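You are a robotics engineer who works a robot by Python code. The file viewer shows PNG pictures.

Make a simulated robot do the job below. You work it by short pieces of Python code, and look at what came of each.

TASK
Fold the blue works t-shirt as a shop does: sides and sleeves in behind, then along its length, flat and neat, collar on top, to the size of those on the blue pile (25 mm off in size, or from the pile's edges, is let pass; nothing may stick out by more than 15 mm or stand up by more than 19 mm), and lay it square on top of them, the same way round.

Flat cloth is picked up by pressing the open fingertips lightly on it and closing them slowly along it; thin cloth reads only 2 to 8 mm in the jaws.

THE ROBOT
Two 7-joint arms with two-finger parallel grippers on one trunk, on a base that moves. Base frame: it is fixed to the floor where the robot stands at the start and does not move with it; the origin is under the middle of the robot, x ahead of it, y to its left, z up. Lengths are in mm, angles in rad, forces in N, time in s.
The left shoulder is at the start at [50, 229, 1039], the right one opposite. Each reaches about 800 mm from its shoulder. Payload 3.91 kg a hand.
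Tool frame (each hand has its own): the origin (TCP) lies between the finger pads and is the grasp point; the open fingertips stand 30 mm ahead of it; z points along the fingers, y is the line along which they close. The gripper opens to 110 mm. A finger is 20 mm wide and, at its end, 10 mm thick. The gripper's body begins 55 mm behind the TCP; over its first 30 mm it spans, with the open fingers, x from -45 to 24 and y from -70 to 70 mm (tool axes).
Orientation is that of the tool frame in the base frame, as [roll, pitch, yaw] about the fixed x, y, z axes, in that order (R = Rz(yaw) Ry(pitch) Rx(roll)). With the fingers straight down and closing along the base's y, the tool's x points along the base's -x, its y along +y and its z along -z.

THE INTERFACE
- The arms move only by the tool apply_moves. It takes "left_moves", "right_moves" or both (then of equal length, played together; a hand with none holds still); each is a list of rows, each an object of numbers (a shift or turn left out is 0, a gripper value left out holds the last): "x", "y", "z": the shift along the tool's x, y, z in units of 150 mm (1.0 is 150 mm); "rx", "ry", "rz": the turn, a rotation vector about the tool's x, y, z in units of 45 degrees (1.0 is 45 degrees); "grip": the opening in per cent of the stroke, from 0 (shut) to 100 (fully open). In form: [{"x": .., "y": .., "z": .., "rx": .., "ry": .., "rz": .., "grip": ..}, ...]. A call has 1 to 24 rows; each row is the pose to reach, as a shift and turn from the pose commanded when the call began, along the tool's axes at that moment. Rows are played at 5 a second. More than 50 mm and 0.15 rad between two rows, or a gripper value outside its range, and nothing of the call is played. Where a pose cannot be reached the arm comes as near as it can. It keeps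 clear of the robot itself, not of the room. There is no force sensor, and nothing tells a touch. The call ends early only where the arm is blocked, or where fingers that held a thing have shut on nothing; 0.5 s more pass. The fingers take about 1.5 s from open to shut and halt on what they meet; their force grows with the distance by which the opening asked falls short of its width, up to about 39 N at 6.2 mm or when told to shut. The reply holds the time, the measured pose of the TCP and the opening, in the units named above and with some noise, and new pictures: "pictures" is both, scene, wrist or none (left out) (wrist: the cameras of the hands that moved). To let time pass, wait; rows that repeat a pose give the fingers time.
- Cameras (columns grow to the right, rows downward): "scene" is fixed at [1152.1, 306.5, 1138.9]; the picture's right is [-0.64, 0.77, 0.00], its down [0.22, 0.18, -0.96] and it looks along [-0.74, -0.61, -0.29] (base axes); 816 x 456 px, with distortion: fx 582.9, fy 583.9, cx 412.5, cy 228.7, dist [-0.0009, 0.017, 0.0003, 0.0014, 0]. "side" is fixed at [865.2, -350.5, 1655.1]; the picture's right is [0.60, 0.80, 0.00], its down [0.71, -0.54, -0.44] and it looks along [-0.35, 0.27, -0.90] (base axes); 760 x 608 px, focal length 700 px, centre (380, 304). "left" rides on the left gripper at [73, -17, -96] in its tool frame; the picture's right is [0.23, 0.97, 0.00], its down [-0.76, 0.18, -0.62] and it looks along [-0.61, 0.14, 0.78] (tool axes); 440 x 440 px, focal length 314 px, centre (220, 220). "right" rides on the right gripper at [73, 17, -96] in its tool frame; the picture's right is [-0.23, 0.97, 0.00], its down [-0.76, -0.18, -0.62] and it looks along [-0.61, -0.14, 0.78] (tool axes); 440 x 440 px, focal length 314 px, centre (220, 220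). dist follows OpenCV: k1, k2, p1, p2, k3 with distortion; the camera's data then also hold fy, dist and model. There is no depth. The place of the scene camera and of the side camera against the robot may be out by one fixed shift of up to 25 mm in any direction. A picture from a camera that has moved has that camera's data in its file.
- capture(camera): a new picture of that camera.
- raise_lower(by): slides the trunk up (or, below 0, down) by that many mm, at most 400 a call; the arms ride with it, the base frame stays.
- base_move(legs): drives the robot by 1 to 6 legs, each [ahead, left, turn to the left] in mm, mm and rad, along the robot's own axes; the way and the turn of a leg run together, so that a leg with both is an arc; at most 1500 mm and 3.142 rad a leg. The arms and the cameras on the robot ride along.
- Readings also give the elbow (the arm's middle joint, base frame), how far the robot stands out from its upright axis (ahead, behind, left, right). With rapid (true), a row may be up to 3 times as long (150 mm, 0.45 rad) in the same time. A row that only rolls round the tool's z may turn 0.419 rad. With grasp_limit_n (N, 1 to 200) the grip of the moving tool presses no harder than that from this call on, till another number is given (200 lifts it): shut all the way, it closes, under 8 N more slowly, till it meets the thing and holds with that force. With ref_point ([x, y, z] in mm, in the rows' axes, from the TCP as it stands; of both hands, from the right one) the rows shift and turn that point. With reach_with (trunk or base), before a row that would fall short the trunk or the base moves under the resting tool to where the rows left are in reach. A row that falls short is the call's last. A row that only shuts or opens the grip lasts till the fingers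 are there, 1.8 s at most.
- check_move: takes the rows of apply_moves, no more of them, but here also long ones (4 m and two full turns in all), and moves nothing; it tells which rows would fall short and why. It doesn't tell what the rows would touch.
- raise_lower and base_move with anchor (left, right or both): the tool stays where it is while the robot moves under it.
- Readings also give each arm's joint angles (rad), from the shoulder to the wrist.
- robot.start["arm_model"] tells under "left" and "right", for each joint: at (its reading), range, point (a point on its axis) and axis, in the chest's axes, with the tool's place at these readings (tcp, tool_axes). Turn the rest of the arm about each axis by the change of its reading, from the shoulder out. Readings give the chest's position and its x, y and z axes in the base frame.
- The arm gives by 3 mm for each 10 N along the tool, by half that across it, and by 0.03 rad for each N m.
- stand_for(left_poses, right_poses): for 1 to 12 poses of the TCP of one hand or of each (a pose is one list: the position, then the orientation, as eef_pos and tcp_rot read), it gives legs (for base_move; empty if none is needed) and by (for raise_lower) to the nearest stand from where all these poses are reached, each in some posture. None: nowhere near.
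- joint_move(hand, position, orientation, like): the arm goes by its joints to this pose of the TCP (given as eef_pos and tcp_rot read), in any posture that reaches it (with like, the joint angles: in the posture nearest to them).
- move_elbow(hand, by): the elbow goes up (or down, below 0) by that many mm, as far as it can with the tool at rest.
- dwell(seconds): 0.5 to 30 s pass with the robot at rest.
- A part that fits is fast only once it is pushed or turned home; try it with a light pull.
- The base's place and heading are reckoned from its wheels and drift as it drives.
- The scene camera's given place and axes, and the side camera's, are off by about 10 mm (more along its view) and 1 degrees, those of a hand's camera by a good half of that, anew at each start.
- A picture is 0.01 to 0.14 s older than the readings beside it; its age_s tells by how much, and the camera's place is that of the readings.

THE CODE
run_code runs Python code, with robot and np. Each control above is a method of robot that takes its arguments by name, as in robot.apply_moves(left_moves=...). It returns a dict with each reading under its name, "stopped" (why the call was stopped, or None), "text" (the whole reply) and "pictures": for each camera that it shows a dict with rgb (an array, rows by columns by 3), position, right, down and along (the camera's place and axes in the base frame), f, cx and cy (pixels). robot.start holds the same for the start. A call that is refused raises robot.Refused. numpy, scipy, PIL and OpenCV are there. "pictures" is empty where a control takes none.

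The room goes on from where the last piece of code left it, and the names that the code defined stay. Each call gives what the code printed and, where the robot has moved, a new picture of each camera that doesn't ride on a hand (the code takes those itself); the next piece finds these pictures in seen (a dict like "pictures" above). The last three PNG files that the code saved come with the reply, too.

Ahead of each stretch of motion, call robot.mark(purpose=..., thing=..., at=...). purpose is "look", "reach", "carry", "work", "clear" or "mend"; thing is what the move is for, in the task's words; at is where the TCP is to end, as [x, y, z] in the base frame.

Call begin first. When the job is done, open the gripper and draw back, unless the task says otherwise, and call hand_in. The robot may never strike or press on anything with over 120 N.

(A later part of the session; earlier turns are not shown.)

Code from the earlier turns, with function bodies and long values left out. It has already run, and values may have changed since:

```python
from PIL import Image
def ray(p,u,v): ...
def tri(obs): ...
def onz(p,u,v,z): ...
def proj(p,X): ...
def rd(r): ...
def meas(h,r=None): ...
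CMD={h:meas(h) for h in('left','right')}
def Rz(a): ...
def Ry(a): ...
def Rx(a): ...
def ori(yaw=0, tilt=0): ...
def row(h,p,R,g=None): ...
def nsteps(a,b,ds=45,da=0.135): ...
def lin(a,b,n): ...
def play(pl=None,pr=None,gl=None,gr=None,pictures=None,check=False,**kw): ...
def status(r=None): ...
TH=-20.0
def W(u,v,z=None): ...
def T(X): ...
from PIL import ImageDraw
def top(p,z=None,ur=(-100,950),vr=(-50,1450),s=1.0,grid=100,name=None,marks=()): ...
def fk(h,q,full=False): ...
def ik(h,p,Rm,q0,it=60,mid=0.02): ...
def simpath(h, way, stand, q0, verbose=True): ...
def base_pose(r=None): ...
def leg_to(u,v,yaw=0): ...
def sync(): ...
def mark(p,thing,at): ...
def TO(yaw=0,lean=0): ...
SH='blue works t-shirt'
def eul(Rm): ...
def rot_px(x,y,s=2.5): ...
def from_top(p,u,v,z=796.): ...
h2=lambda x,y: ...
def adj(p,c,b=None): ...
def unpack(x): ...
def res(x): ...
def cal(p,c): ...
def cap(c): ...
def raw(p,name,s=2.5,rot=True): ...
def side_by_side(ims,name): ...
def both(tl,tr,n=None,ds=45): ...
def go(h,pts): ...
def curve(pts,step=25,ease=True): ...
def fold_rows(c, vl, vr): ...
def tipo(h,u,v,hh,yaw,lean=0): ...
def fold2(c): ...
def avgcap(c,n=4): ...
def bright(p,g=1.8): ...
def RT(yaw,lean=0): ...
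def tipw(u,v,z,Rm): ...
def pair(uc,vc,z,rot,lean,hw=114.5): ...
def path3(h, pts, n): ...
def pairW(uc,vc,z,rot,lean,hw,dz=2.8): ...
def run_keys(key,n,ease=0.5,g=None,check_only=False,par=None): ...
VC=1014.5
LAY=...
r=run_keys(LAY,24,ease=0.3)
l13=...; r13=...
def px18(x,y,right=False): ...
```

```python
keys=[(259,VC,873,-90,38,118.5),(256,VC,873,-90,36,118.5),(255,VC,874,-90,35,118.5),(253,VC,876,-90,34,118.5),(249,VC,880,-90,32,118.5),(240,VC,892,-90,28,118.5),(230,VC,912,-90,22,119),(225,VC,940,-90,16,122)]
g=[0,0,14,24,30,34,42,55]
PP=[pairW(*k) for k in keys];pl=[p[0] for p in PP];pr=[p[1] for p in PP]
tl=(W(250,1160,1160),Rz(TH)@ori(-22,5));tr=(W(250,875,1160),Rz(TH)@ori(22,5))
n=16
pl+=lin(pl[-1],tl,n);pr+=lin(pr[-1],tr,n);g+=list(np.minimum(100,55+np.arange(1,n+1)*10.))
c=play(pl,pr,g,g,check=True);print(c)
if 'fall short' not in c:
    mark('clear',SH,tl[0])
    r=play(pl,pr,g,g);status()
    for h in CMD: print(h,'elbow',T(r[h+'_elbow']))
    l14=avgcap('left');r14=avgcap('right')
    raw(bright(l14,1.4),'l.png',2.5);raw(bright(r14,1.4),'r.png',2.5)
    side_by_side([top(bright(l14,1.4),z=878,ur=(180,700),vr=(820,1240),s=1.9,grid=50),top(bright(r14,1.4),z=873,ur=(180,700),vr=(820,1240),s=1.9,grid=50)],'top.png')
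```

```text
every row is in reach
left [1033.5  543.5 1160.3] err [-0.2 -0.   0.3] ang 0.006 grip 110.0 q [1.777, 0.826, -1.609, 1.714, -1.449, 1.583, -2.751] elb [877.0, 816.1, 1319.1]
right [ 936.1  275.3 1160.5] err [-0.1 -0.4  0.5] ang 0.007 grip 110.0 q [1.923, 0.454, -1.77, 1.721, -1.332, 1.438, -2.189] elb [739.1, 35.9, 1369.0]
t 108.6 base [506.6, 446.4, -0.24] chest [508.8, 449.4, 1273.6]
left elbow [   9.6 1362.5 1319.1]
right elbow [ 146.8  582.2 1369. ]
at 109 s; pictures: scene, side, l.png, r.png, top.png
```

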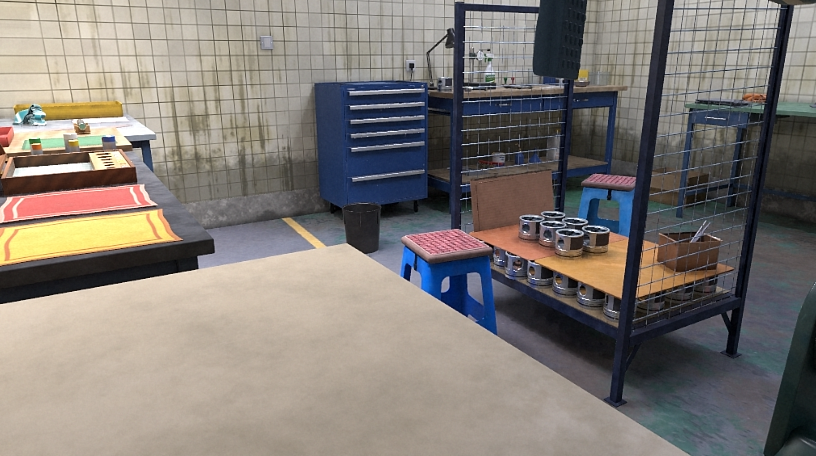

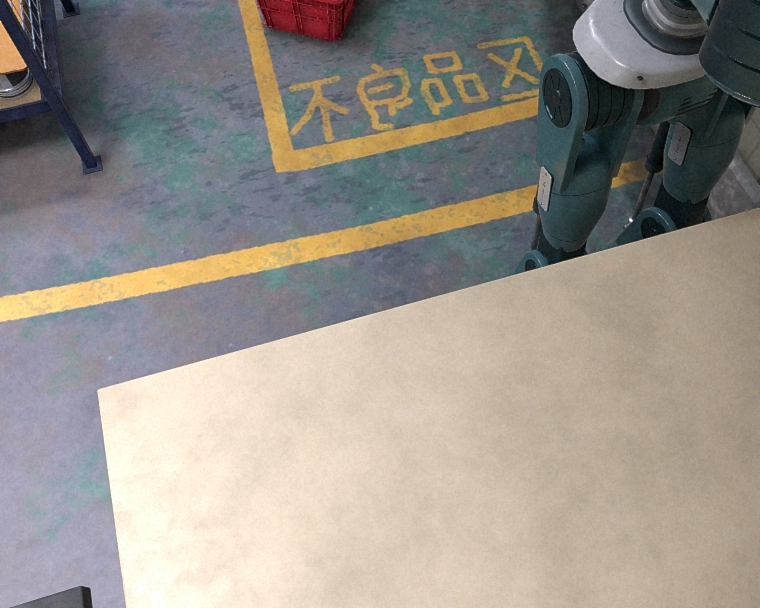

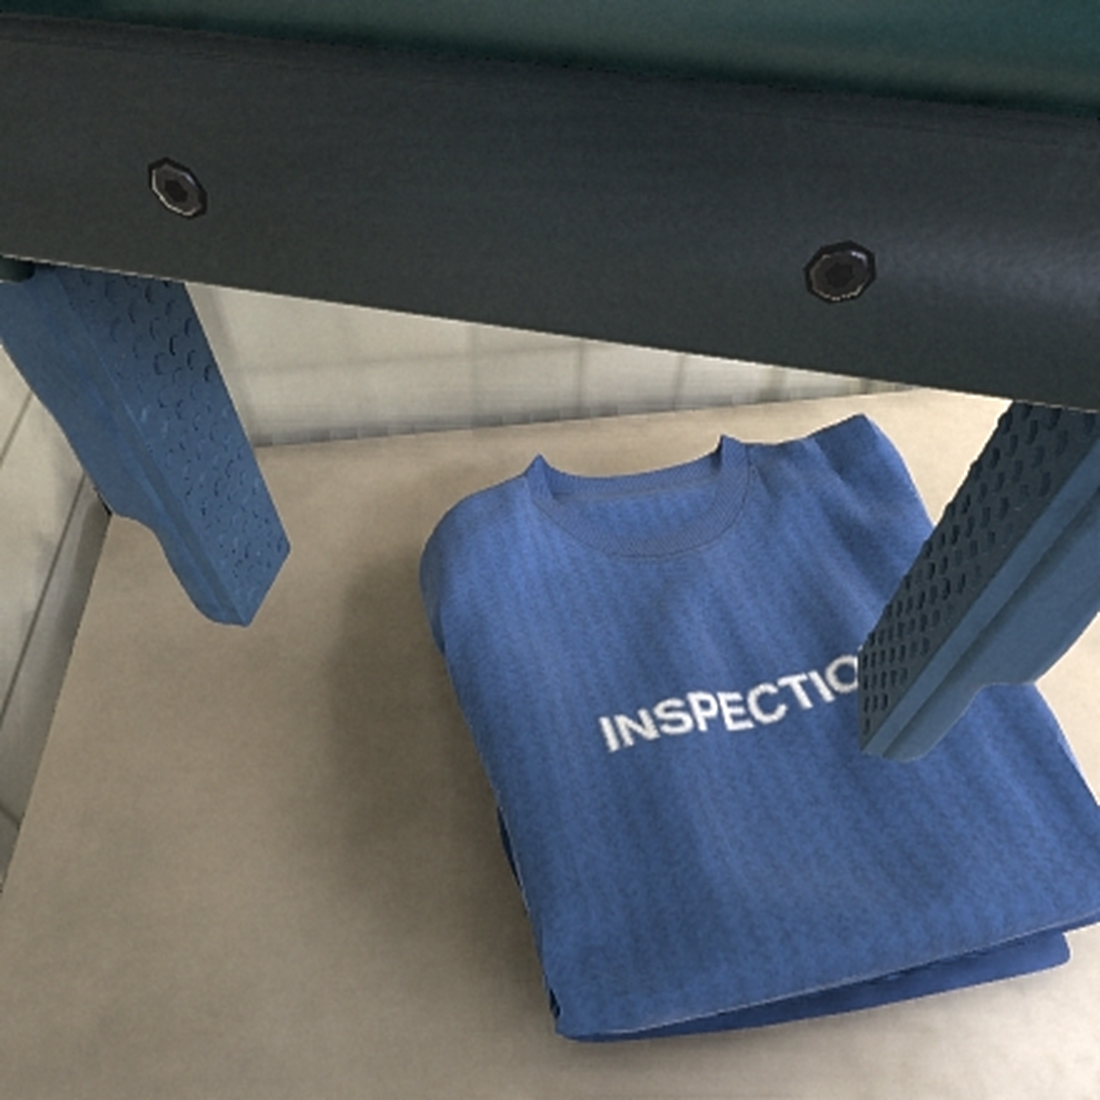

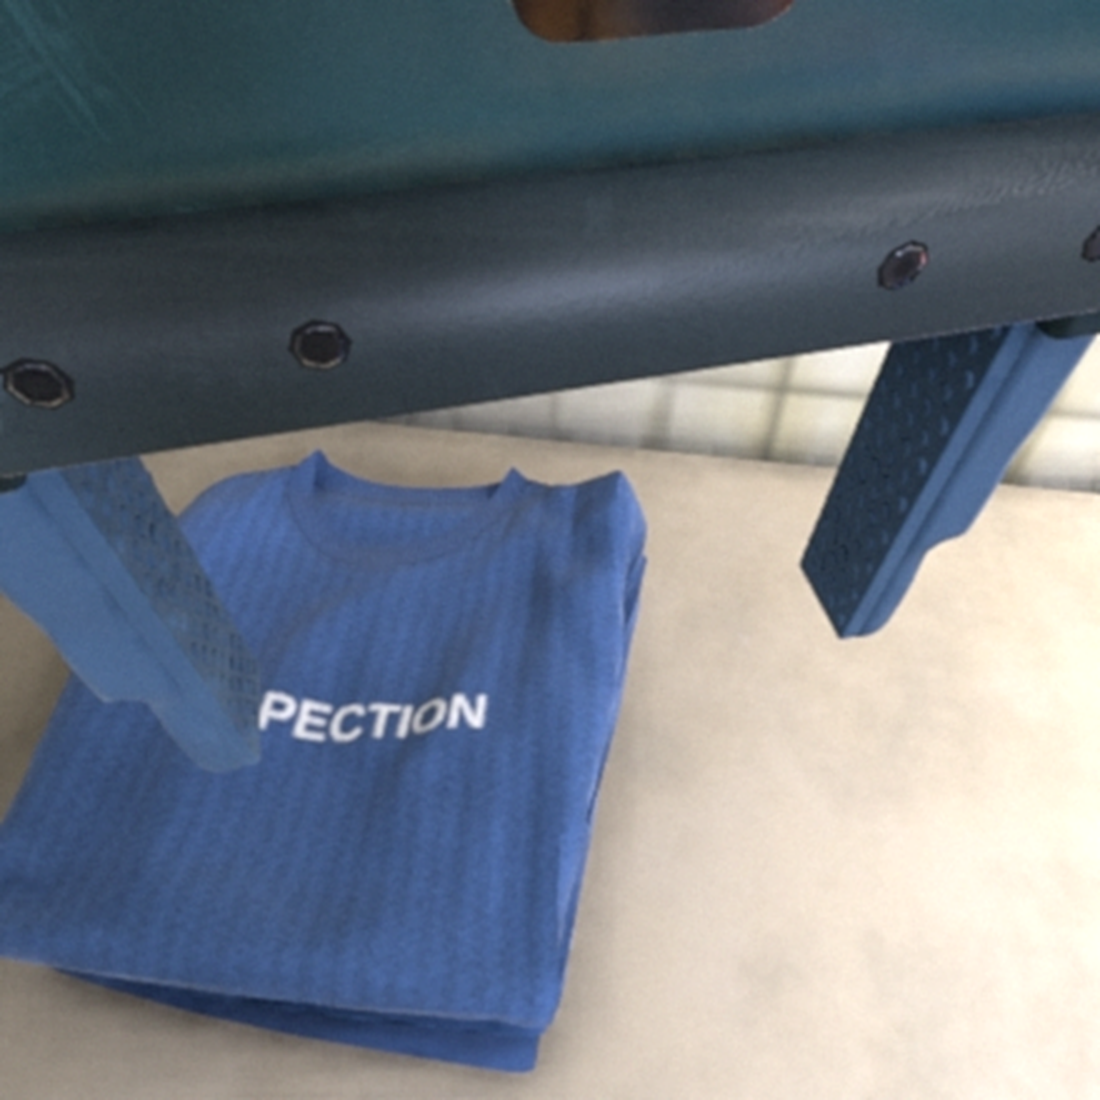

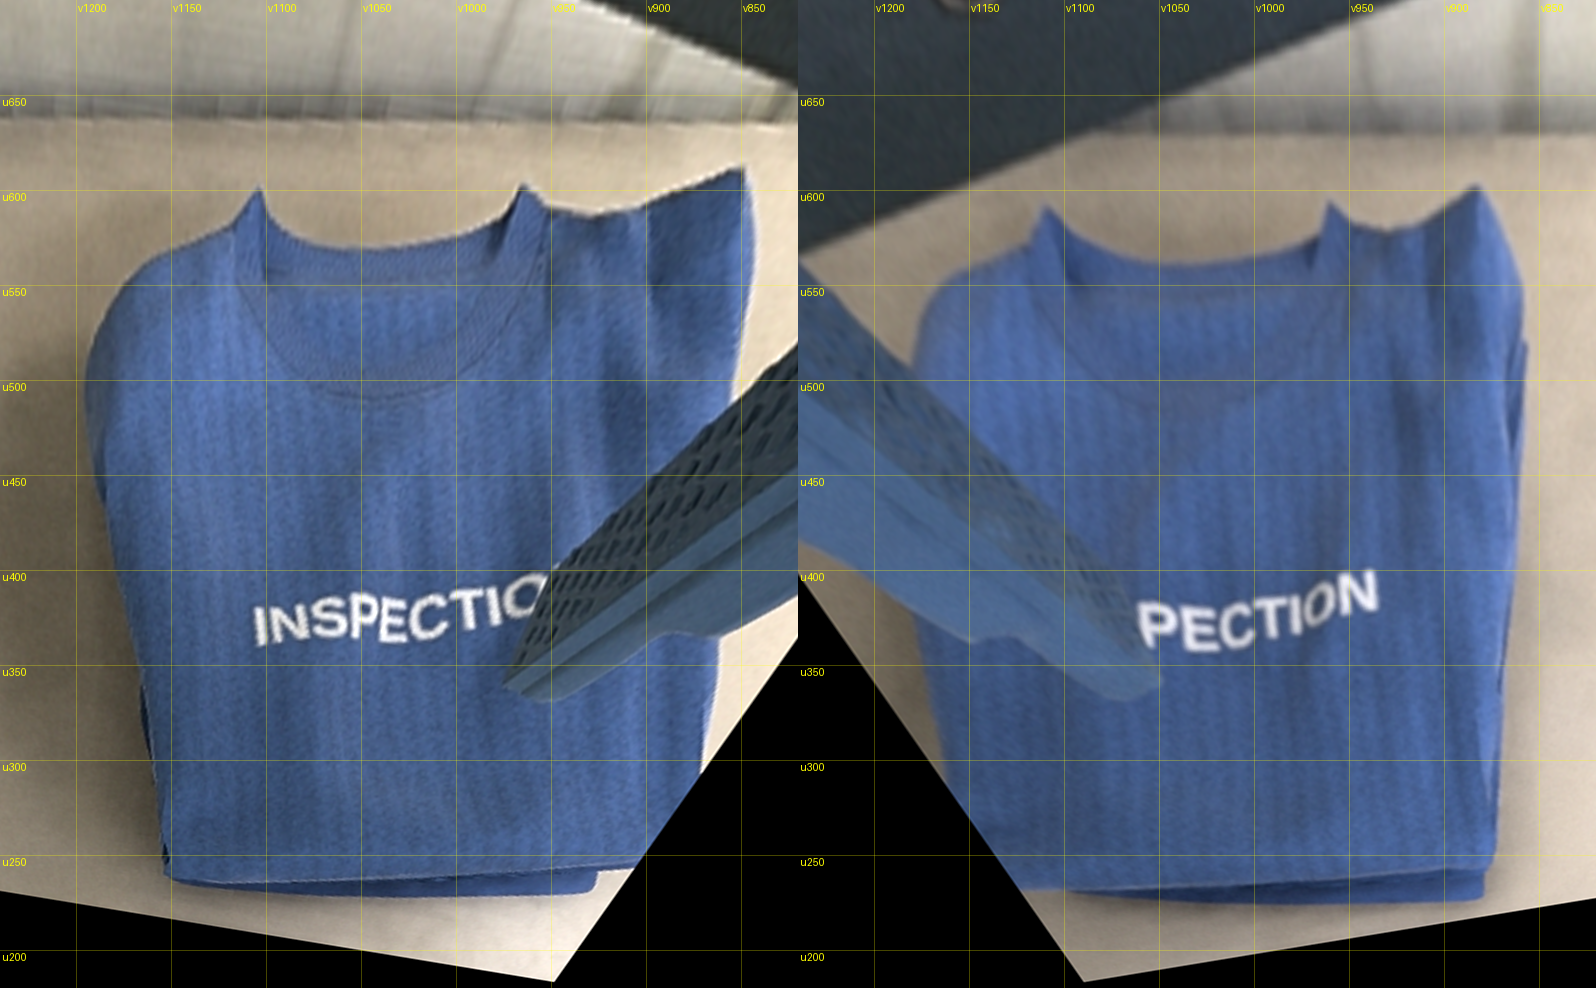

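```python
import time
from scipy.ndimage import uniform_filter,gaussian_filter,median_filter
def rect(p,z,ur,vr,s=1.0):
    return np.asarray(top(p,z=z,ur=ur,vr=vr,s=s,grid=0)).astype('f4')
def sweep(pa,pb,ur,vr,zs,dz=-5,du=0,win=21):
    sc_=[]
    for z in zs:
        A=rect(pa,z,ur,vr).mean(2);B=rect(pb,z+dz,(ur[0]+du,ur[1]+du),vr).mean(2)
        A=gaussian_filter(A,1.3)-gaussian_filter(A,7);B=gaussian_filter(B,0.8)-gaussian_filter(B,7)
        sc_.append(uniform_filter(A*B,win)/np.sqrt(uniform_filter(A*A,win)*uniform_filter(B*B,win)+1e-3))
    return np.array(sc_)
rp=lambda x,y:rot_px(x,y)
for nm,a,b in[('tipL',(541,455),(318,450)),('tipR',(724,435),(513,467)),('shR',(862,414),(618,471)),('P',(688,693),(263,692)),('E',(727,733),(294,738)),('T',(779,677),(368,703)),('neck',(665,556),(385,567))]:
    X,e=tri([(l14,*rp(*a)),(r14,*rp(*b))]);print(nm,T(X),e)
for nm,a,b in[('pile bottom R corner',(1069,962),(533,1070))]:
    X,e=tri([(l14,*rp(*a)),(r14,*rp(*b))]);print(nm,T(X),e)
zs=np.arange(850,915,2.)
sw=sweep(l14,r14,(230,610),(850,1200),zs,dz=0,du=-3,win=35)
sw=np.array([gaussian_filter(x,5) for x in sw]);Z=zs[sw.argmax(0)];Q=sw.max(0)
for i in range(15,380,25): print(610-i,' '.join('%4d'%Z[i,j] if Q[i,j]>0.3 else '   .' for j in range(15,350,20)))
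```

```text
tipL [ 585.1 1105.5  885.8] [4.8, 4.8]
tipR [603.4 963.  872.5] [4.7, 4.7]
shR [565.1 882.7 912.1] [4.4, 4.4]
P [ 379.6 1058.5  886.5] [3.9, 3.9]
E [ 363.6 1038.8  868.2] [3.2, 3.2]
T [ 387.2 1002.3  877.4] [3.9, 3.9]
neck [ 505.1 1033.5  856.1] [4.0, 4.0]
pile bottom R corner [241.2 883.9 807.7] [2.1, 2.1]
595  852  850    .    .    .  894  892  890  892  892    .  890  894  892  870  872    .
570  858  856  850  850  852  884  894  902  850  850    .  862  850    .  858  882    .
545  858  860  850  880  876    .    .  850  850  850    .    .  874  888  890  888  882
520  856  854  850  882  878  880  882  896  882    .  858  874  908  890  892    .  882
495    .    .  850  862  874  856  884  896    .  858  858  860  878  890  892  908  882
470    .    .    .    .  874  886  886    .  862  874  872  874  878  880  894    .    .
445    .    .    .    .  888  900  900  878  876  874  872  888  880  882    .    .    .
420    .    .    .    .    .  860  862  878  874  872  872  870  854  882    .    .    .
395    .    .    .    .    .    .    .  894    .  912  874    .    .  856    .    .    .
370    .    .    .    .    .    .    .    .    .    .  874  874    .    .    .    .    .
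345    .  856    .    .    .    .    .  878  850  868  870  888    .    .  890    .  884
320  914    .  854    .  880  880    .    .  882  868  870  860  880  882  886    .    .
295    .    .    .  882  880  880  880    .  910  870  872  860  880  880  882    .    .
270    .    .    .  850  850  882  882  850  850    .  864  880  880  880    .    .    .
245    .  858    .    .  850  850  850  850  850  850  850  850  850  850    .    .    .
at 109 s; pictures: none, as the robot has not moved
```

```python
import shutil,os,importlib.util,scipy
print([(x,shutil.which(x)) for x in('gcc','cc','g++','clang','tcc')],os.cpu_count(),scipy.__version__,np.__version__)
print([(m,importlib.util.find_spec(m) is not None) for m in('numba','matplotlib')])
```

```text
[('gcc', None), ('cc', None), ('g++', None), ('clang', None), ('tcc', None)] 2 1.16.1 2.3.5
[('numba', False), ('matplotlib', False)]
at 109 s; pictures: none, as the robot has not moved
```

```python
src=r'''
import numpy as np, scipy.sparse as sp, cv2, pickle, sys
from scipy.spatial import cKDTree
from PIL import Image, ImageDraw
H=17.7;G=9810.
class Cloth:
    def __init__(s,c=17.,shear=0.15,mu_c=0.6,mu_t=0.5,th=3.5):
        half=[(249,-1),(249,412),(299,390),(388,533),(214,645),(90,692),(76,706),(40,682)]
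        poly=np.array(half+[(-x,y) for x,y in half[::-1]],'f4')
        idx={};P=[];Tr=[]
        def vid(i,j):
            if (i,j) not in idx: idx[i,j]=len(P);P.append((i*H,j*H))
            return idx[i,j]
        for i in range(-23,23):
            for j in range(0,41):
                q=[(i,j),(i+1,j),(i+1,j+1),(i,j+1)]
                for t in ([(0,1,2),(0,2,3)] if (i+j)%2 else [(0,1,3),(1,2,3)]):
                    ce=np.mean([q[k] for k in t],0)*H
                    if cv2.pointPolygonTest(poly,(float(ce[0]),float(ce[1])),False)>0: Tr.append([vid(*q[k]) for k in t])
        s.P=P=np.array(P);s.T=Tr=np.array(Tr);N=s.N=len(P)
        ed={}
        for t in Tr:
            for k in range(3): ed.setdefault(tuple(sorted((t[k],t[(k+1)%3]))),[]).append(t[(k+2)%3])
        E=np.array(list(ed));s.L=np.linalg.norm(P[E[:,0]]-P[E[:,1]],axis=1);n=len(E)
        s.D=sp.csr_matrix((np.r_[np.ones(n),-np.ones(n)],(np.r_[np.arange(n),np.arange(n)],np.r_[E[:,0],E[:,1]])),shape=(n,N));s.Dt=s.D.T.tocsr()
        s.k=np.where(s.L>H*1.1,shear,1.)*1.6e6
        r=[];cc=[];vv=[];m=0
        for i,j in idx:
            for a,b in((1,0),(0,1)):
                if (i-a,j-b) in idx and (i+a,j+b) in idx:
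                    r+=[m]*3;cc+=[idx[i-a,j-b],idx[i,j],idx[i+a,j+b]];vv+=[1,-2,1];m+=1
            if all(q in idx for q in((i+1,j),(i,j+1),(i+1,j+1))):
                w=2**.5;r+=[m]*4;cc+=[idx[i,j],idx[i+1,j],idx[i,j+1],idx[i+1,j+1]];vv+=[w,-w,-w,w];m+=1
        K=sp.csr_matrix((vv,(r,cc)),shape=(m,N));s.Q=(K.T@K).tocsr()*(G*c**3/H**4)
        s.x=np.c_[P,np.full(N,th/2)];s.v=np.zeros((N,3));s.th=th;s.mu_c=mu_c;s.mu_t=mu_t
        s.cen0=P[Tr].mean(1);s.pin=np.zeros(0,int);s.ground=lambda x:(x[:,2],None);s.prev={}
    def contacts(s):
        x=s.x;A,B,C=x[s.T[:,0]],x[s.T[:,1]],x[s.T[:,2]]
        m=cKDTree(x).sparse_distance_matrix(cKDTree((A+B+C)/3),14.5,output_type='ndarray');i=m['i'];t=m['j']
        k=np.linalg.norm(s.P[i]-s.cen0[t],axis=1)>22;i=i[k];t=t[k]
        e1=B-A;e2=C-A;n=np.cross(e1,e2);a=np.linalg.norm(n,axis=1)[:,None]+1e-9;n=n/a
        g1=np.cross(e2,n)/a;g2=np.cross(n,e1)/a
        d=x[i]-A[t];w1=(d*g1[t]).sum(1);w2=(d*g2[t]).sum(1);h=(d*n[t]).sum(1);w0=1-w1-w2
        k=(w0>-.1)&(w1>-.1)&(w2>-.1)&(abs(h)<s.th+3);i=i[k];t=t[k];h=h[k];w=np.c_[w0[k],w1[k],w2[k]]
        s.n=n[t]*np.where(h<0,-1,1)[:,None];p=len(i)
        s.C=sp.csr_matrix((np.c_[np.ones(p),-w].ravel(),np.c_[i,s.T[t]].ravel(),np.arange(p+1)*4),shape=(p,s.N));s.Ct=s.C.T.tocsr()
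        cnt=np.asarray(abs(s.C).sum(0)).ravel();s.cw=1/np.maximum(2,abs(s.C)@cnt)
    def run(s,Tm,pinf=None,damp=2.,dt=4e-4):
        n=int(Tm/dt)
        for it in range(n):
            if it%10==0: s.contacts()
            x,v=s.x,s.v
            d=s.D@x;l=np.sqrt(np.einsum('ij,ij->i',d,d))+1e-9;d/=l[:,None]
            f=s.k*(l-s.L)+120*np.einsum('ij,ij->i',s.D@v,d)
            a=-(s.Dt@(d*f[:,None]))-s.Q@(x+0.004*v)-damp*v;a[:,2]-=G
            v+=a*dt
            if s.C.shape[0]:
                rv=s.C@v;vn=np.einsum('ij,ij->i',rv,s.n);pen=s.th-np.einsum('ij,ij->i',s.C@x,s.n)
                jn=np.maximum(0,(np.minimum(pen,1.5)*0.25/dt-vn*0.5))*s.cw*(pen>0)
                vt=rv-vn[:,None]*s.n;sp_=np.sqrt(np.einsum('ij,ij->i',vt,vt))+1e-9
                jt=np.minimum(s.mu_c*jn,sp_*s.cw)
                v+=s.Ct@(s.n*jn[:,None]-vt*(jt/sp_)[:,None])
            gp,gn=s.ground(x);pen=s.th/2-gp;k=np.nonzero(pen>-0.3)[0]
            if len(k):
                nn=np.array([[0,0,1.]]) if gn is None else gn[k]
                vn=(v[k]*nn).sum(1);jn=np.maximum(0,np.where(pen[k]>0,np.minimum(pen[k],1)*0.1,pen[k])/dt-vn);vt=v[k]-vn[:,None]*nn;sp_=np.linalg.norm(vt,axis=1)+1e-9
                v[k]+=nn*jn[:,None]-vt*(np.minimum(s.mu_t*jn,sp_)/sp_)[:,None]
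            if pinf is not None: v[s.pin]=(pinf((it+1)/n)-x[s.pin])/dt
            x+=v*dt
    def strip(s,up=True,xc=141.6):
        P=s.P;ax=abs(P[:,0]);sg=np.sign(P[:,0]);f=ax>xc+1;t=s.th+0.6
        X=np.where(f,sg*(2*xc-ax)+0.37*sg,P[:,0]);lay=np.where(f,np.where(sg>0,1,2),0).astype(float)
        lay[abs(ax-xc)<=1]=0.6
        s.x=np.c_[X,P[:,1]+0.2*lay,s.th/2+t*((2-lay) if up else lay)];s.v[:]=0
    def draw(s,view='top',box=(-260,260,250,780),sc=0.9,cut=None):
        x=s.x;ax={'top':(0,1,2,1),'bot':(0,1,2,-1),'front':(0,2,1,1),'back':(0,2,1,-1),'side':(1,2,0,1)}[view]
        I=Image.new('RGB',(int((box[1]-box[0])*sc),int((box[3]-box[2])*sc)),'white');d=ImageDraw.Draw(I)
        tr=x[s.T];n=np.cross(tr[:,1]-tr[:,0],tr[:,2]-tr[:,0]);n/=np.linalg.norm(n,axis=1)[:,None]+1e-9
        for t in np.argsort(tr[:,:,ax[2]].mean(1)*ax[3]):
            c0=s.cen0[t]
            if cut is not None and not cut(c0): continue
            col=np.array((90,120,220) if abs(c0[0])<141.6 else (230,120,60) if c0[0]>0 else (70,190,90))
            if c0[1]<330: col=col*0.6+70
            d.polygon([((p[ax[0]]-box[0])*sc,(box[3]-p[ax[1]])*sc) for p in tr[t]],fill=tuple((col*(0.35+0.65*abs(n[t,ax[2]])**2)).astype(int)))
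        return I
def sm(t): return t*t*(3-2*t)
def cat(ims):
    I=Image.new('RGB',(sum(i.width for i in ims),max(i.height for i in ims)),'white');x=0
    for i in ims: I.paste(i,(x,0));x+=i.width
    return I
def rotx(a): return np.array([[1,0,0],[0,np.cos(a),-np.sin(a)],[0,np.sin(a),np.cos(a)]])
def pinch(s,xs,y0,half=26):
    # gather every layer under two fingers into a pleat across the length
    x=s.x.copy();k=np.nonzero((np.min(abs(x[:,0,None]-np.array(xs)),1)<=10)&(abs(x[:,1]-y0)<half))[0];s.pin=k
    dy=x[k,1]-y0;z=x[k,2];tg=x[k].copy()
    zr=np.zeros(len(k))
    for a in range(len(k)):
        nb=(abs(x[k,0]-x[k[a],0])<9)&(abs(dy-dy[a])<9);zr[a]=(z[nb]<z[a]-1).sum()
    mid=abs(dy)<9;r=2+zr*s.th
    tg[:,1]=y0+np.where(mid,dy*0.3,np.sign(dy)*r);tg[:,2]=np.where(mid,18+r,6+zr*0.5)
    s.run(0.5,lambda t:x[k]+(tg-x[k])*sm(t)+np.array([0,0,12.])*np.sin(np.pi*sm(t)/2),damp=6)
    return tg-[0,y0,0]
def carry(s,rel,key,Tm,damp=3):
    from scipy.interpolate import PchipInterpolator
    key=np.array(key,float);d=np.r_[0,np.cumsum(np.linalg.norm(np.diff(key[:,:2],axis=0),axis=1)+1e-3)];tt=np.linspace(0,1,400)
    K=PchipInterpolator(d,key)((0.5*tt+0.5*sm(tt))*d[-1])
    def f(t):
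        u=t*399;i=min(398,int(u));y,z,a=K[i]+(K[i+1]-K[i])*(u-i);return rel@rotx(np.radians(a)).T+[0,y,z]
    s.run(Tm,f,damp=damp)
def report(s):
    x=s.x;y0=x[:,1].min();o=[]
    for a in range(0,360,60):
        k=(x[:,1]>y0+a)&(x[:,1]<=y0+a+60)
        if k.any(): o.append('%d..%d'%(x[k,0].min(),x[k,0].max()))
    top=(abs(s.P[:,0])<135)&(s.P[:,1]>360)
    return 'len %d x: %s zmed %.0f zmax %.0f'%(x[:,1].max()-y0,' '.join(o),np.median(x[top,2]),x[:,2].max())
'''
open('mycloth.py','w').write(src)
open('expA.py','w').write(r'''
from mycloth import *
import time
d=float(sys.argv[1]);c=float(sys.argv[2]);sh=float(sys.argv[3]);t0=time.time()
s=Cloth(c=c,shear=sh);s.strip();s.run(0.5,damp=12)
print('strip',s.x[:,0].min().round(),s.x[:,0].max().round(),s.x[:,2].max().round(),flush=True)
y0=18*H;rel=pinch(s,[-(141.6-d),141.6-d],y0)
carry(s,rel,[(y0,12,0),(y0+30,400,0)],2.0);carry(s,rel,[(y0+30,400,0),(y0+30,401,0)],1.2)
hb=(-230,230,0,440);ims=[s.draw('back',hb,0.7,cut=lambda c:c[1]>y0),s.draw('side',(y0-90,y0+150,0,440),0.7)]
carry(s,rel,[(y0+30,401,0),(y0+25,345,10),(y0+5,305,15),(y0-94,198,25),(y0-194,100,35),(y0-254,47,40),(y0-289,25,40),(y0-322,16,40)],3.2)
s.run(0.8,damp=4)
b=(-230,230,y0-370,y0+80);ims+=[s.draw('top',b,0.7),s.draw('top',b,0.7,cut=lambda c:abs(c[0])>141.6)]
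cat(ims).save('A_%s.out.bmp'%'_'.join(sys.argv[1:]));print(sys.argv[1:],report(s),'t',round(time.time()-t0),flush=True)
''')
import subprocess,sys
env=dict(os.environ,OMP_NUM_THREADS='1',OPENBLAS_NUM_THREADS='1')
def launch(script,args): return subprocess.Popen([sys.executable,script]+[str(a) for a in args],stdout=subprocess.PIPE,stderr=subprocess.STDOUT,text=True,env=env)
jobs=[launch('expA.py',[d,17,0.15]) for d in(18,71)]
t0=time.time()
while time.time()-t0<50 and any(j.poll() is None for j in jobs): time.sleep(1)
for j in jobs: print(j.poll(), j.stdout.read() if j.poll() is not None else '')
```

```text
0 strip -142.0 141.0 9.0
['18', '17', '0.15'] len 383 x: -152..142 -170..159 -170..168 -171..177 -189..181 -197..188 zmed 16 zmax 52 t 16

0 strip -142.0 141.0 9.0
['71', '17', '0.15'] len 379 x: -144..139 -147..137 -150..134 -151..143 -151..155 -154..125 zmed 24 zmax 47 t 19
at 109 s; pictures: none, as the robot has not moved
```

```python
def runall(script,argl,tmax=110):
    out=[];q=list(argl);act=[];t0=time.time()
    while (q or act) and time.time()-t0<tmax:
        while q and len(act)<2: act.append(launch(script,q.pop(0)))
        for j in act[:]:
            if j.poll() is not None: print(j.stdout.read().strip().split('\n')[-1] if j.poll()==0 else j.stdout.read());act.remove(j)
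        time.sleep(0.5)
    return q,act
def stack(names,out):
    ims=[Image.open(n) for n in names];I=Image.new('RGB',(max(i.width for i in ims),sum(i.height for i in ims)),'white');y=0
    for i in ims: I.paste(i,(0,y));y+=i.height
    I.save(out)
print(runall('expA.py',[[53,17,0.15],[88,17,0.15]],55))
stack(['A_%d_17_0.15.out.bmp'%d for d in(18,53,71,88)],'sim.png')
```

```text
['53', '17', '0.15'] len 386 x: -145..147 -155..157 -160..175 -160..177 -159..179 -156..179 zmed 15 zmax 50 t 17
['88', '17', '0.15'] len 341 x: -139..140 -138..139 -138..137 -136..138 -132..129 -124..117 zmed 26 zmax 62 t 18
([], [])
at 109 s; pictures: sim.png
```

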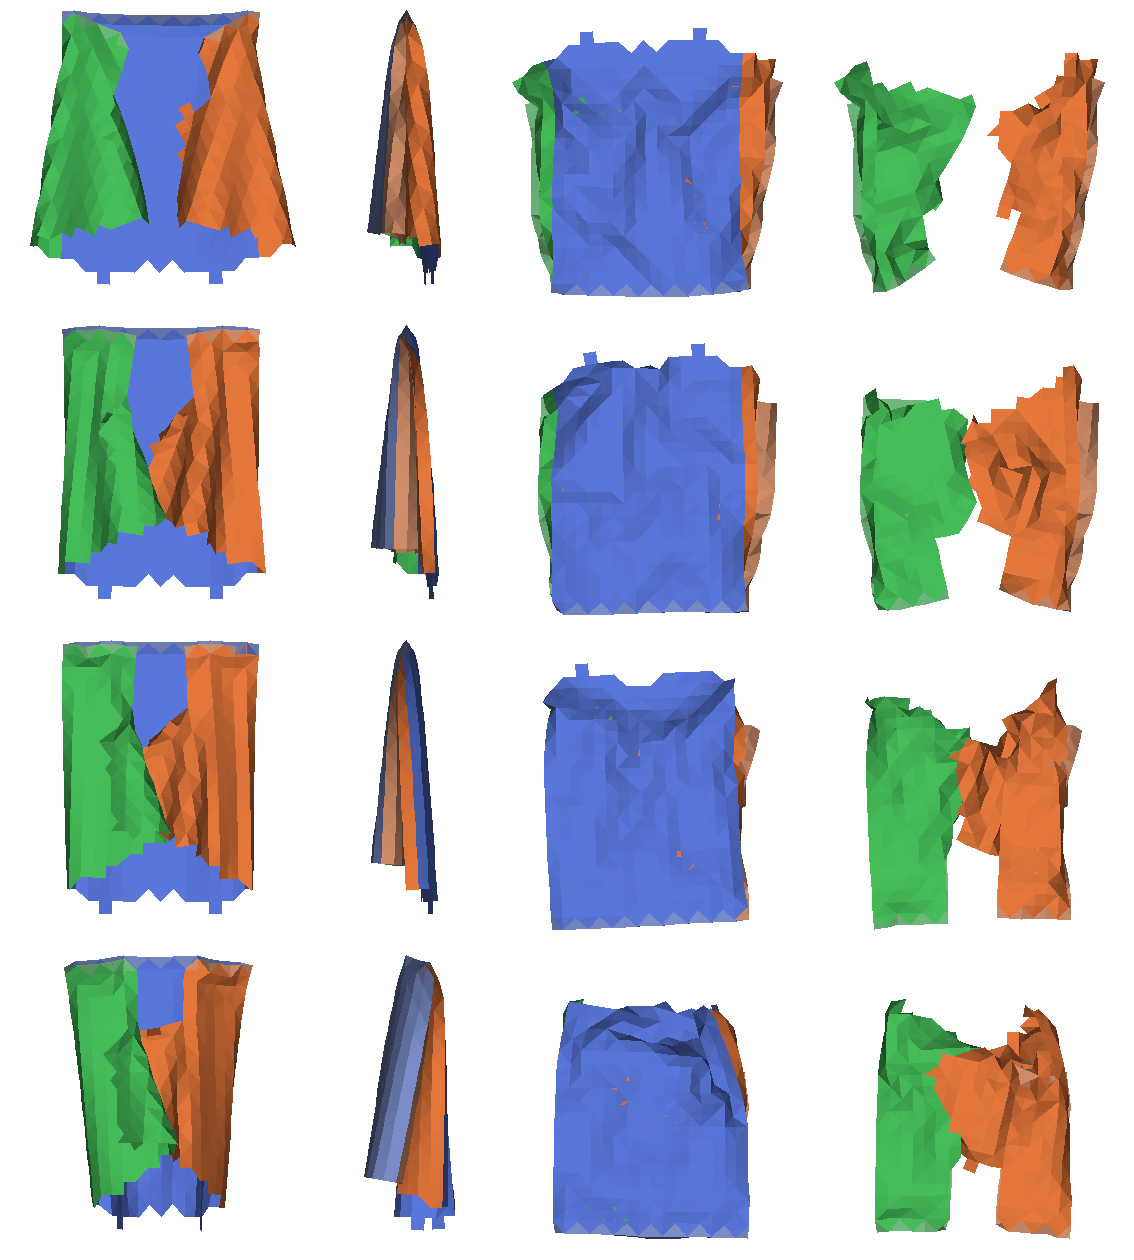

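```python
src=open('mycloth.py').read()
# smoother outline, and edge midpoints as extra contact points
src=src.replace("        ed={}\n","""        ed={}
        for t in Tr:
            for k in range(3): ed.setdefault(tuple(sorted((t[k],t[(k+1)%3]))),[]).append(t[(k+2)%3])
        be=np.array([e for e in ed if len(ed[e])==1]);ae=np.array([e for e in ed if len(ed[e])==1 or abs(P[e[0],0]-P[e[1],0])<1 or abs(P[e[0],1]-P[e[1],1])<1])
        ne=len(ae);s.pts=np.r_[np.c_[np.arange(N),np.arange(N)],ae];s.Pp=P[s.pts].mean(1)
        ed={}
""")
src=src.replace("m=cKDTree(x).sparse","xp=x[s.pts].mean(1);m=cKDTree(xp).sparse").replace("s.P[i]-s.cen0[t]","s.Pp[i]-s.cen0[t]").replace("d=x[i]-A[t]","d=xp[i]-A[t]")
src=src.replace("np.c_[np.ones(p),-w].ravel(),np.c_[i,s.T[t]].ravel(),np.arange(p+1)*4","np.c_[np.full((p,2),.5),-w].ravel(),np.c_[s.pts[i],s.T[t]].ravel(),np.arange(p+1)*5")
src=src.replace(">22;i=i[k]",">19;i=i[k]")
src+='''
def bundle(s,jf=19):
    s.strip(up=False);x=s.x;j=np.round(s.P[:,1]/H);t=s.th+0.6;yf=jf*H
    lay=(x[:,2]-s.th/2)/t
    k=j<jf;x[k,1]=2*yf-x[k,1]-0.5;x[k,2]=s.th/2+t*(5-lay[k])
    k=j==jf;x[k,2]=s.th/2+t*2.5;x[k,1]=yf-4+lay[k]*4
'''
open('mycloth.py','w').write(src)
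open('expB.py','w').write(r'''
from mycloth import *
import time
d=float(sys.argv[1]);c=float(sys.argv[2]);jp=int(sys.argv[3]);t0=time.time()
s=Cloth(c=c,th=2.8);bundle(s);s.run(0.5,damp=12);r0=report(s)
y0=jp*H;rel=pinch(s,[-(141.6-d),141.6-d],y0);Lh=y0-19*H-15
carry(s,rel,[(y0,12,0),(y0-Lh*0.3,Lh*0.7,0),(y0-Lh,Lh+60,0)],2.2);y1=y0-Lh;carry(s,rel,[(y1,Lh+60,0),(y1,Lh+61,0)],1.0)
hb=(-230,230,0,440);ims=[s.draw('back',hb,0.7,cut=lambda c:c[1]>19*H),s.draw('side',(y1-120,y1+120,0,440),0.7)]
carry(s,rel,[(y1,Lh+61,0),(y1-5,Lh+5,0),(y1-Lh*0.5,Lh*0.5,-15),(y1-Lh+20,40,-30),(y1-Lh-10,24,-30),(y1-Lh-35,18,-30)],3.0)
s.run(0.8,damp=4)
s.x[:,1]*=-1;s.x[:,0]*=-1;ym=s.x[:,1].min()
b=(-230,230,ym-40,ym+410);ims+=[s.draw('top',b,0.7),s.draw('top',b,0.7,cut=lambda c:abs(c[0])>141.6),s.draw('side',(b[2],b[3],-10,100),0.7)]
cat(ims).save('B_%s.out.bmp'%'_'.join(sys.argv[1:]));print(sys.argv[1:],r0[-18:],'->',report(s),'t',round(time.time()-t0),flush=True)
''')
print(runall('expB.py',[[18,17,36],[71,17,35]],100))
stack(['B_18_17_36.out.bmp','B_71_17_35.out.bmp'],'sim.png')
```

```text
['18', '17', '36'] 141 zmed 1 zmax 14 -> len 301 x: -140..143 -154..151 -154..151 -140..146 -141..144 18..36 zmed 14 zmax 61 t 42
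['71', '17', '35'] 141 zmed 1 zmax 14 -> len 284 x: -139..143 -140..142 -141..142 -141..141 -141..141 zmed 18 zmax 52 t 46
([], [])
at 109 s; pictures: sim.png
```

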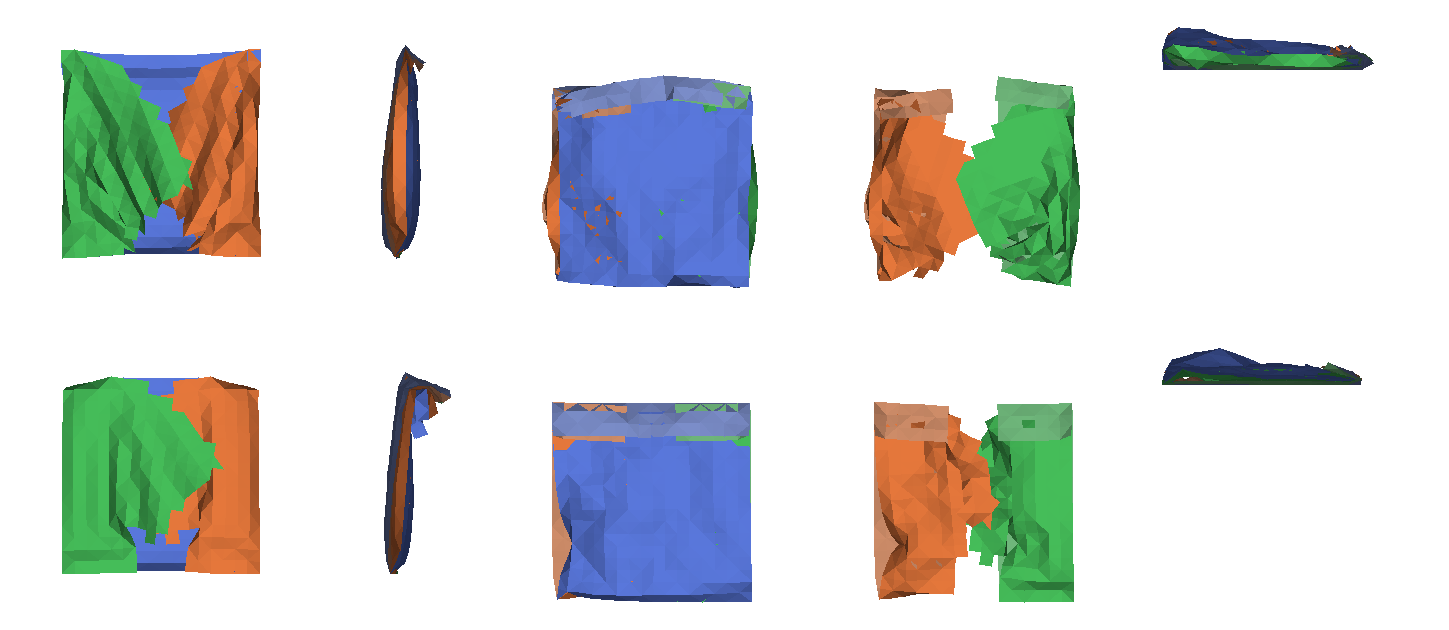

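```python
src=open('mycloth.py').read()
src+='''
def pile_ground(yn,Hh=52,hw=136,Lp=325,r=9):
    c=np.array([0,yn+Lp/2,-Hh]);b=np.array([hw-r,Lp/2-r,Hh-r])
    def g(x):
        p=x-c;q=np.maximum(abs(p)-b,0)*np.sign(p);l=np.sqrt(np.einsum('ij,ij->i',q,q))+1e-9;d=l-r;n=q/l[:,None]
        k=(x[:,2]+Hh)<d;d[k]=x[k,2]+Hh;n[k]=(0,0,1);return d,n
    return g
'''
open('mycloth.py','w').write(src)
open('expC.py','w').write(r'''
from mycloth import *
import time
d,c,sh,D=map(float,sys.argv[1:5]);t0=time.time()
s=Cloth(c=c,shear=sh,th=2.8);s.strip();s.run(0.4,damp=12)
y0=19*H;rel=pinch(s,[-(141.6-d),141.6-d],y0)
carry(s,rel,[(y0,12,0),(y0,400,0)],2.0);carry(s,rel,[(y0,400,0),(y0,401,-20)],0.8)
hb=(-200,200,0,440);ims=[s.draw('back',hb,0.55,cut=lambda c:c[1]>y0)]
yn=y0-320-D;s.ground=pile_ground(yn);yf=yn+14
# D: how far the whole is dragged at the end
key=[(y0,401,-20),(y0-3,330,-10),(y0-25,275,0),(y0-100,198,15),(y0-200,100,30),(y0-255,50,38),(y0-285,28,40),(yf,18,40)]
carry(s,rel,key,3.6)
s.run(0.8,damp=4)
b=(-200,200,yn-30,yn+410);ims+=[s.draw('top',b,0.55),s.draw('top',b,0.55,cut=lambda c:abs(c[0])>141.6),s.draw('side',(b[2],b[3],-60,100),0.55)]
cat(ims).save('C_%s.out.bmp'%'_'.join(sys.argv[1:]));print(sys.argv[1:],report(s),'t',round(time.time()-t0),flush=True)
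''')
import threading
def bg(script,argl,log):
    def w(q):
        while q:
            a=q.pop(0);j=launch(script,a);o=j.communicate()[0];log.append(o.strip())
    q=list(argl);ths=[threading.Thread(target=w,args=(q,),daemon=True) for i in range(2)]
    for t in ths: t.start()
    return ths
def waitbg(ths,tmax):
    t0=time.time()
    while time.time()-t0<tmax and any(t.is_alive() for t in ths): time.sleep(1)
    return not any(t.is_alive() for t in ths)
LOG=[];args=[[d,17,0.15,D] for D in(35,80) for d in(18,62,71,80)]
ths=bg('expC.py',args,LOG);done=waitbg(ths,240);print('\n'.join(LOG),done)
def sheet(prefix,args,out,cols=2):
    ims=[Image.open(prefix+'_'.join(map(str,a))+'.out.bmp') for a in args];w,h=ims[0].size;rows=-(-len(ims)//cols)
    I=Image.new('RGB',(w*cols,h*rows),'white');d=ImageDraw.Draw(I)
    for k,(im,a) in enumerate(zip(ims,args)):
        I.paste(im,(w*(k//rows),h*(k%rows)));d.text((w*(k//rows)+w-200,h*(k%rows)+h-60),str(a),fill='black')
    I.save(out)
if done: sheet('C_',args,'sim.png')
```

```text
['18', '17', '0.15', '35'] len 353 x: -140..148 -153..164 -158..180 -161..186 -171..193 -172..195 zmed 10 zmax 33 t 30
['62', '17', '0.15', '35'] len 355 x: -142..140 -142..138 -143..143 -147..150 -153..156 -155..155 zmed 12 zmax 28 t 35
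['71', '17', '0.15', '35'] len 355 x: -141..141 -139..148 -131..157 -125..163 -125..164 -121..170 zmed 14 zmax 33 t 33
['80', '17', '0.15', '35'] len 357 x: -141..141 -142..139 -142..137 -143..134 -143..133 -137..131 zmed 15 zmax 35 t 36
['18', '17', '0.15', '80'] len 348 x: -141..145 -154..161 -160..172 -166..179 -173..189 -176..193 zmed 10 zmax 30 t 30
['62', '17', '0.15', '80'] len 352 x: -141..140 -140..140 -140..144 -139..151 -138..156 -137..154 zmed 13 zmax 29 t 35
['71', '17', '0.15', '80'] len 354 x: -142..140 -141..139 -143..147 -147..154 -154..157 -158..141 zmed 14 zmax 31 t 34
['80', '17', '0.15', '80'] len 355 x: -141..141 -141..140 -141..139 -141..138 -141..137 -142..139 zmed 11 zmax 31 t 38 True
at 109 s; pictures: sim.png
```

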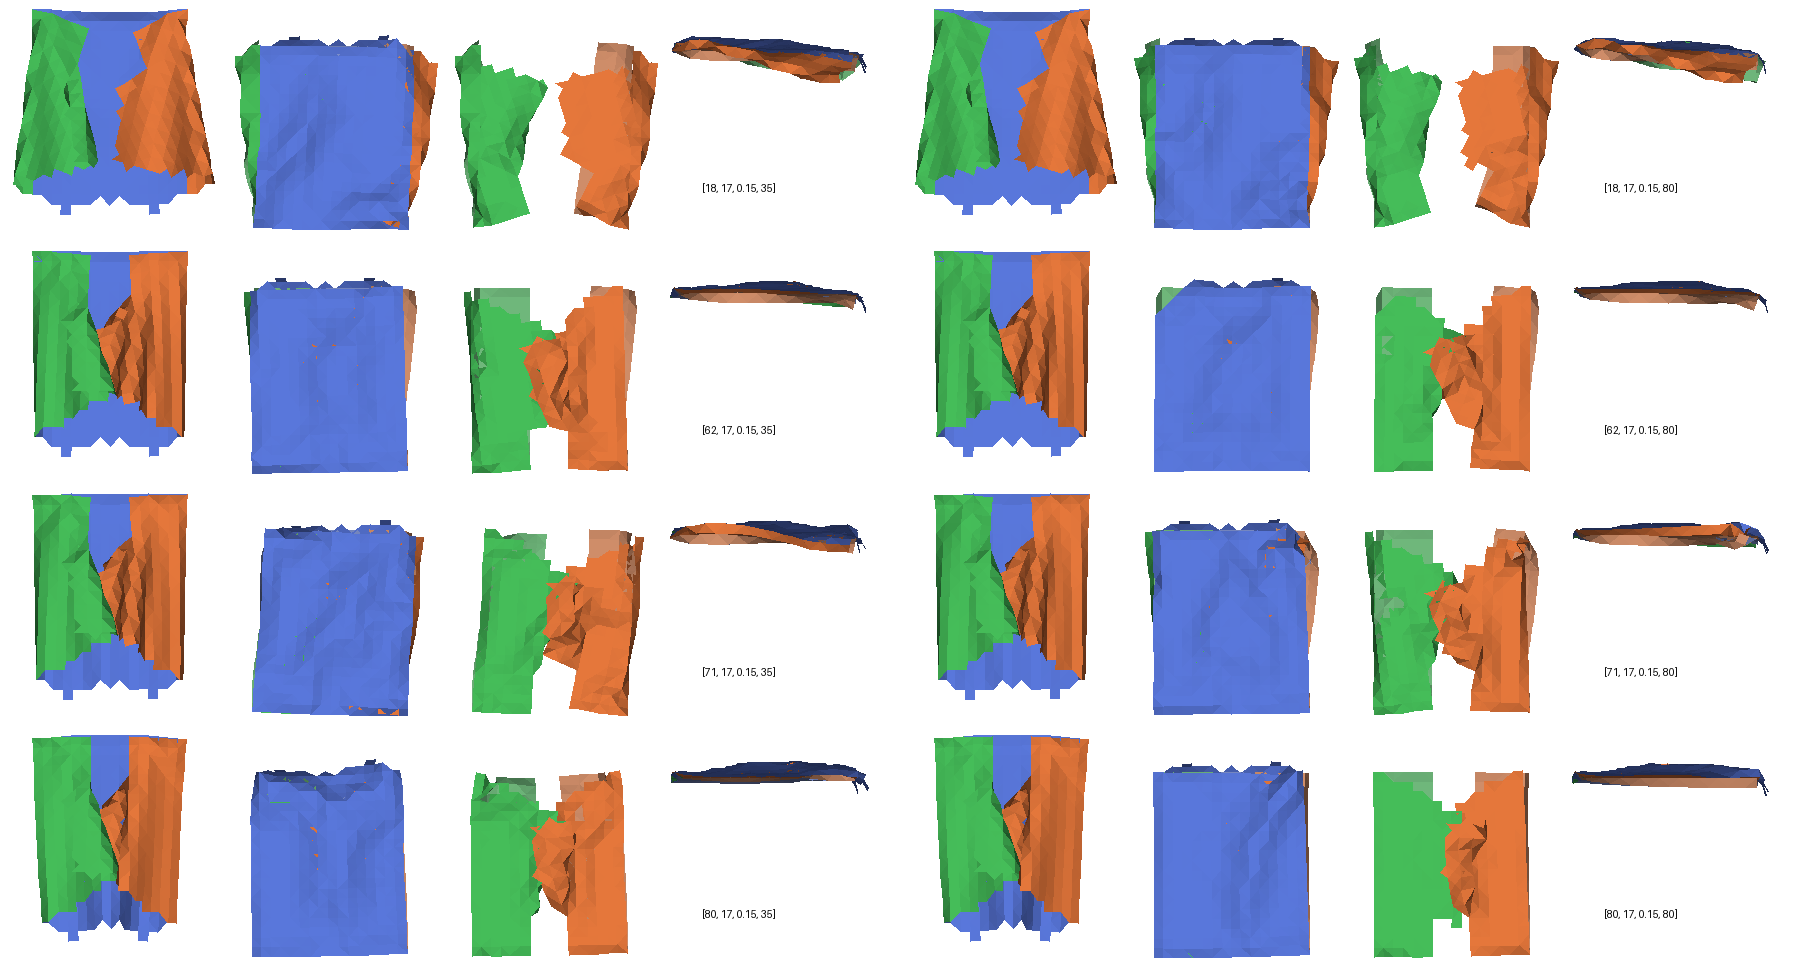

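```python
pre=pairW(246,1013,912,-90,25,112)
n=17
pl=lin(CMD['left'],pre[0],n);pr=lin(CMD['right'],pre[1],n)
g=[100]*7+[90,80,70,60]+[50]*6
c=play(pl,pr,g,g,check=True);print(c)
if 'fall short' not in c:
    mark('mend',SH,pairW(260,1013,864,-90,25,112)[0][0])
    r=play(pl,pr,g,g);status()
    for h in CMD: print(h,'elbow',T(r[h+'_elbow']))
    l15=avgcap('left',2);r15=avgcap('right',2)
    side_by_side([raw(bright(l15,1.4),None,1.6),raw(bright(r15,1.4),None,1.6)],'raw.png')
    side_by_side([top(bright(l15,1.4),z=870,ur=(170,400),vr=(1020,1220),s=2.5,grid=25),top(bright(r15,1.4),z=865,ur=(170,400),vr=(810,1010),s=2.5,grid=25)],'top.png')
    print(T(l15['position']),T(r15['position']))
```

```text
every row is in reach
left [1006.1  516.6  942.1] err [0.1 0.2 0.1] ang 0.002 grip 55.4 q [1.251, 0.85, -1.719, 1.953, -2.347, 1.108, -0.358] elb [865.0, 824.1, 1202.1]
right [929.4 305.4 936.1] err [-0.  -0.5 -0.3] ang 0.004 grip 55.4 q [1.466, 0.304, -2.002, 1.824, -2.258, 1.248, 0.302] elb [775.9, 71.1, 1234.0]
t 112.5 base [506.6, 446.4, -0.24] chest [508.7, 449.2, 1273.7]
left elbow [  -4.5 1366.  1202.1]
right elbow [ 169.4  627.9 1234. ]
[ 210.6 1051.6 1033.7] [ 208.4  975.9 1034.6]
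at 112 s; pictures: scene, side, raw.png, top.png
```

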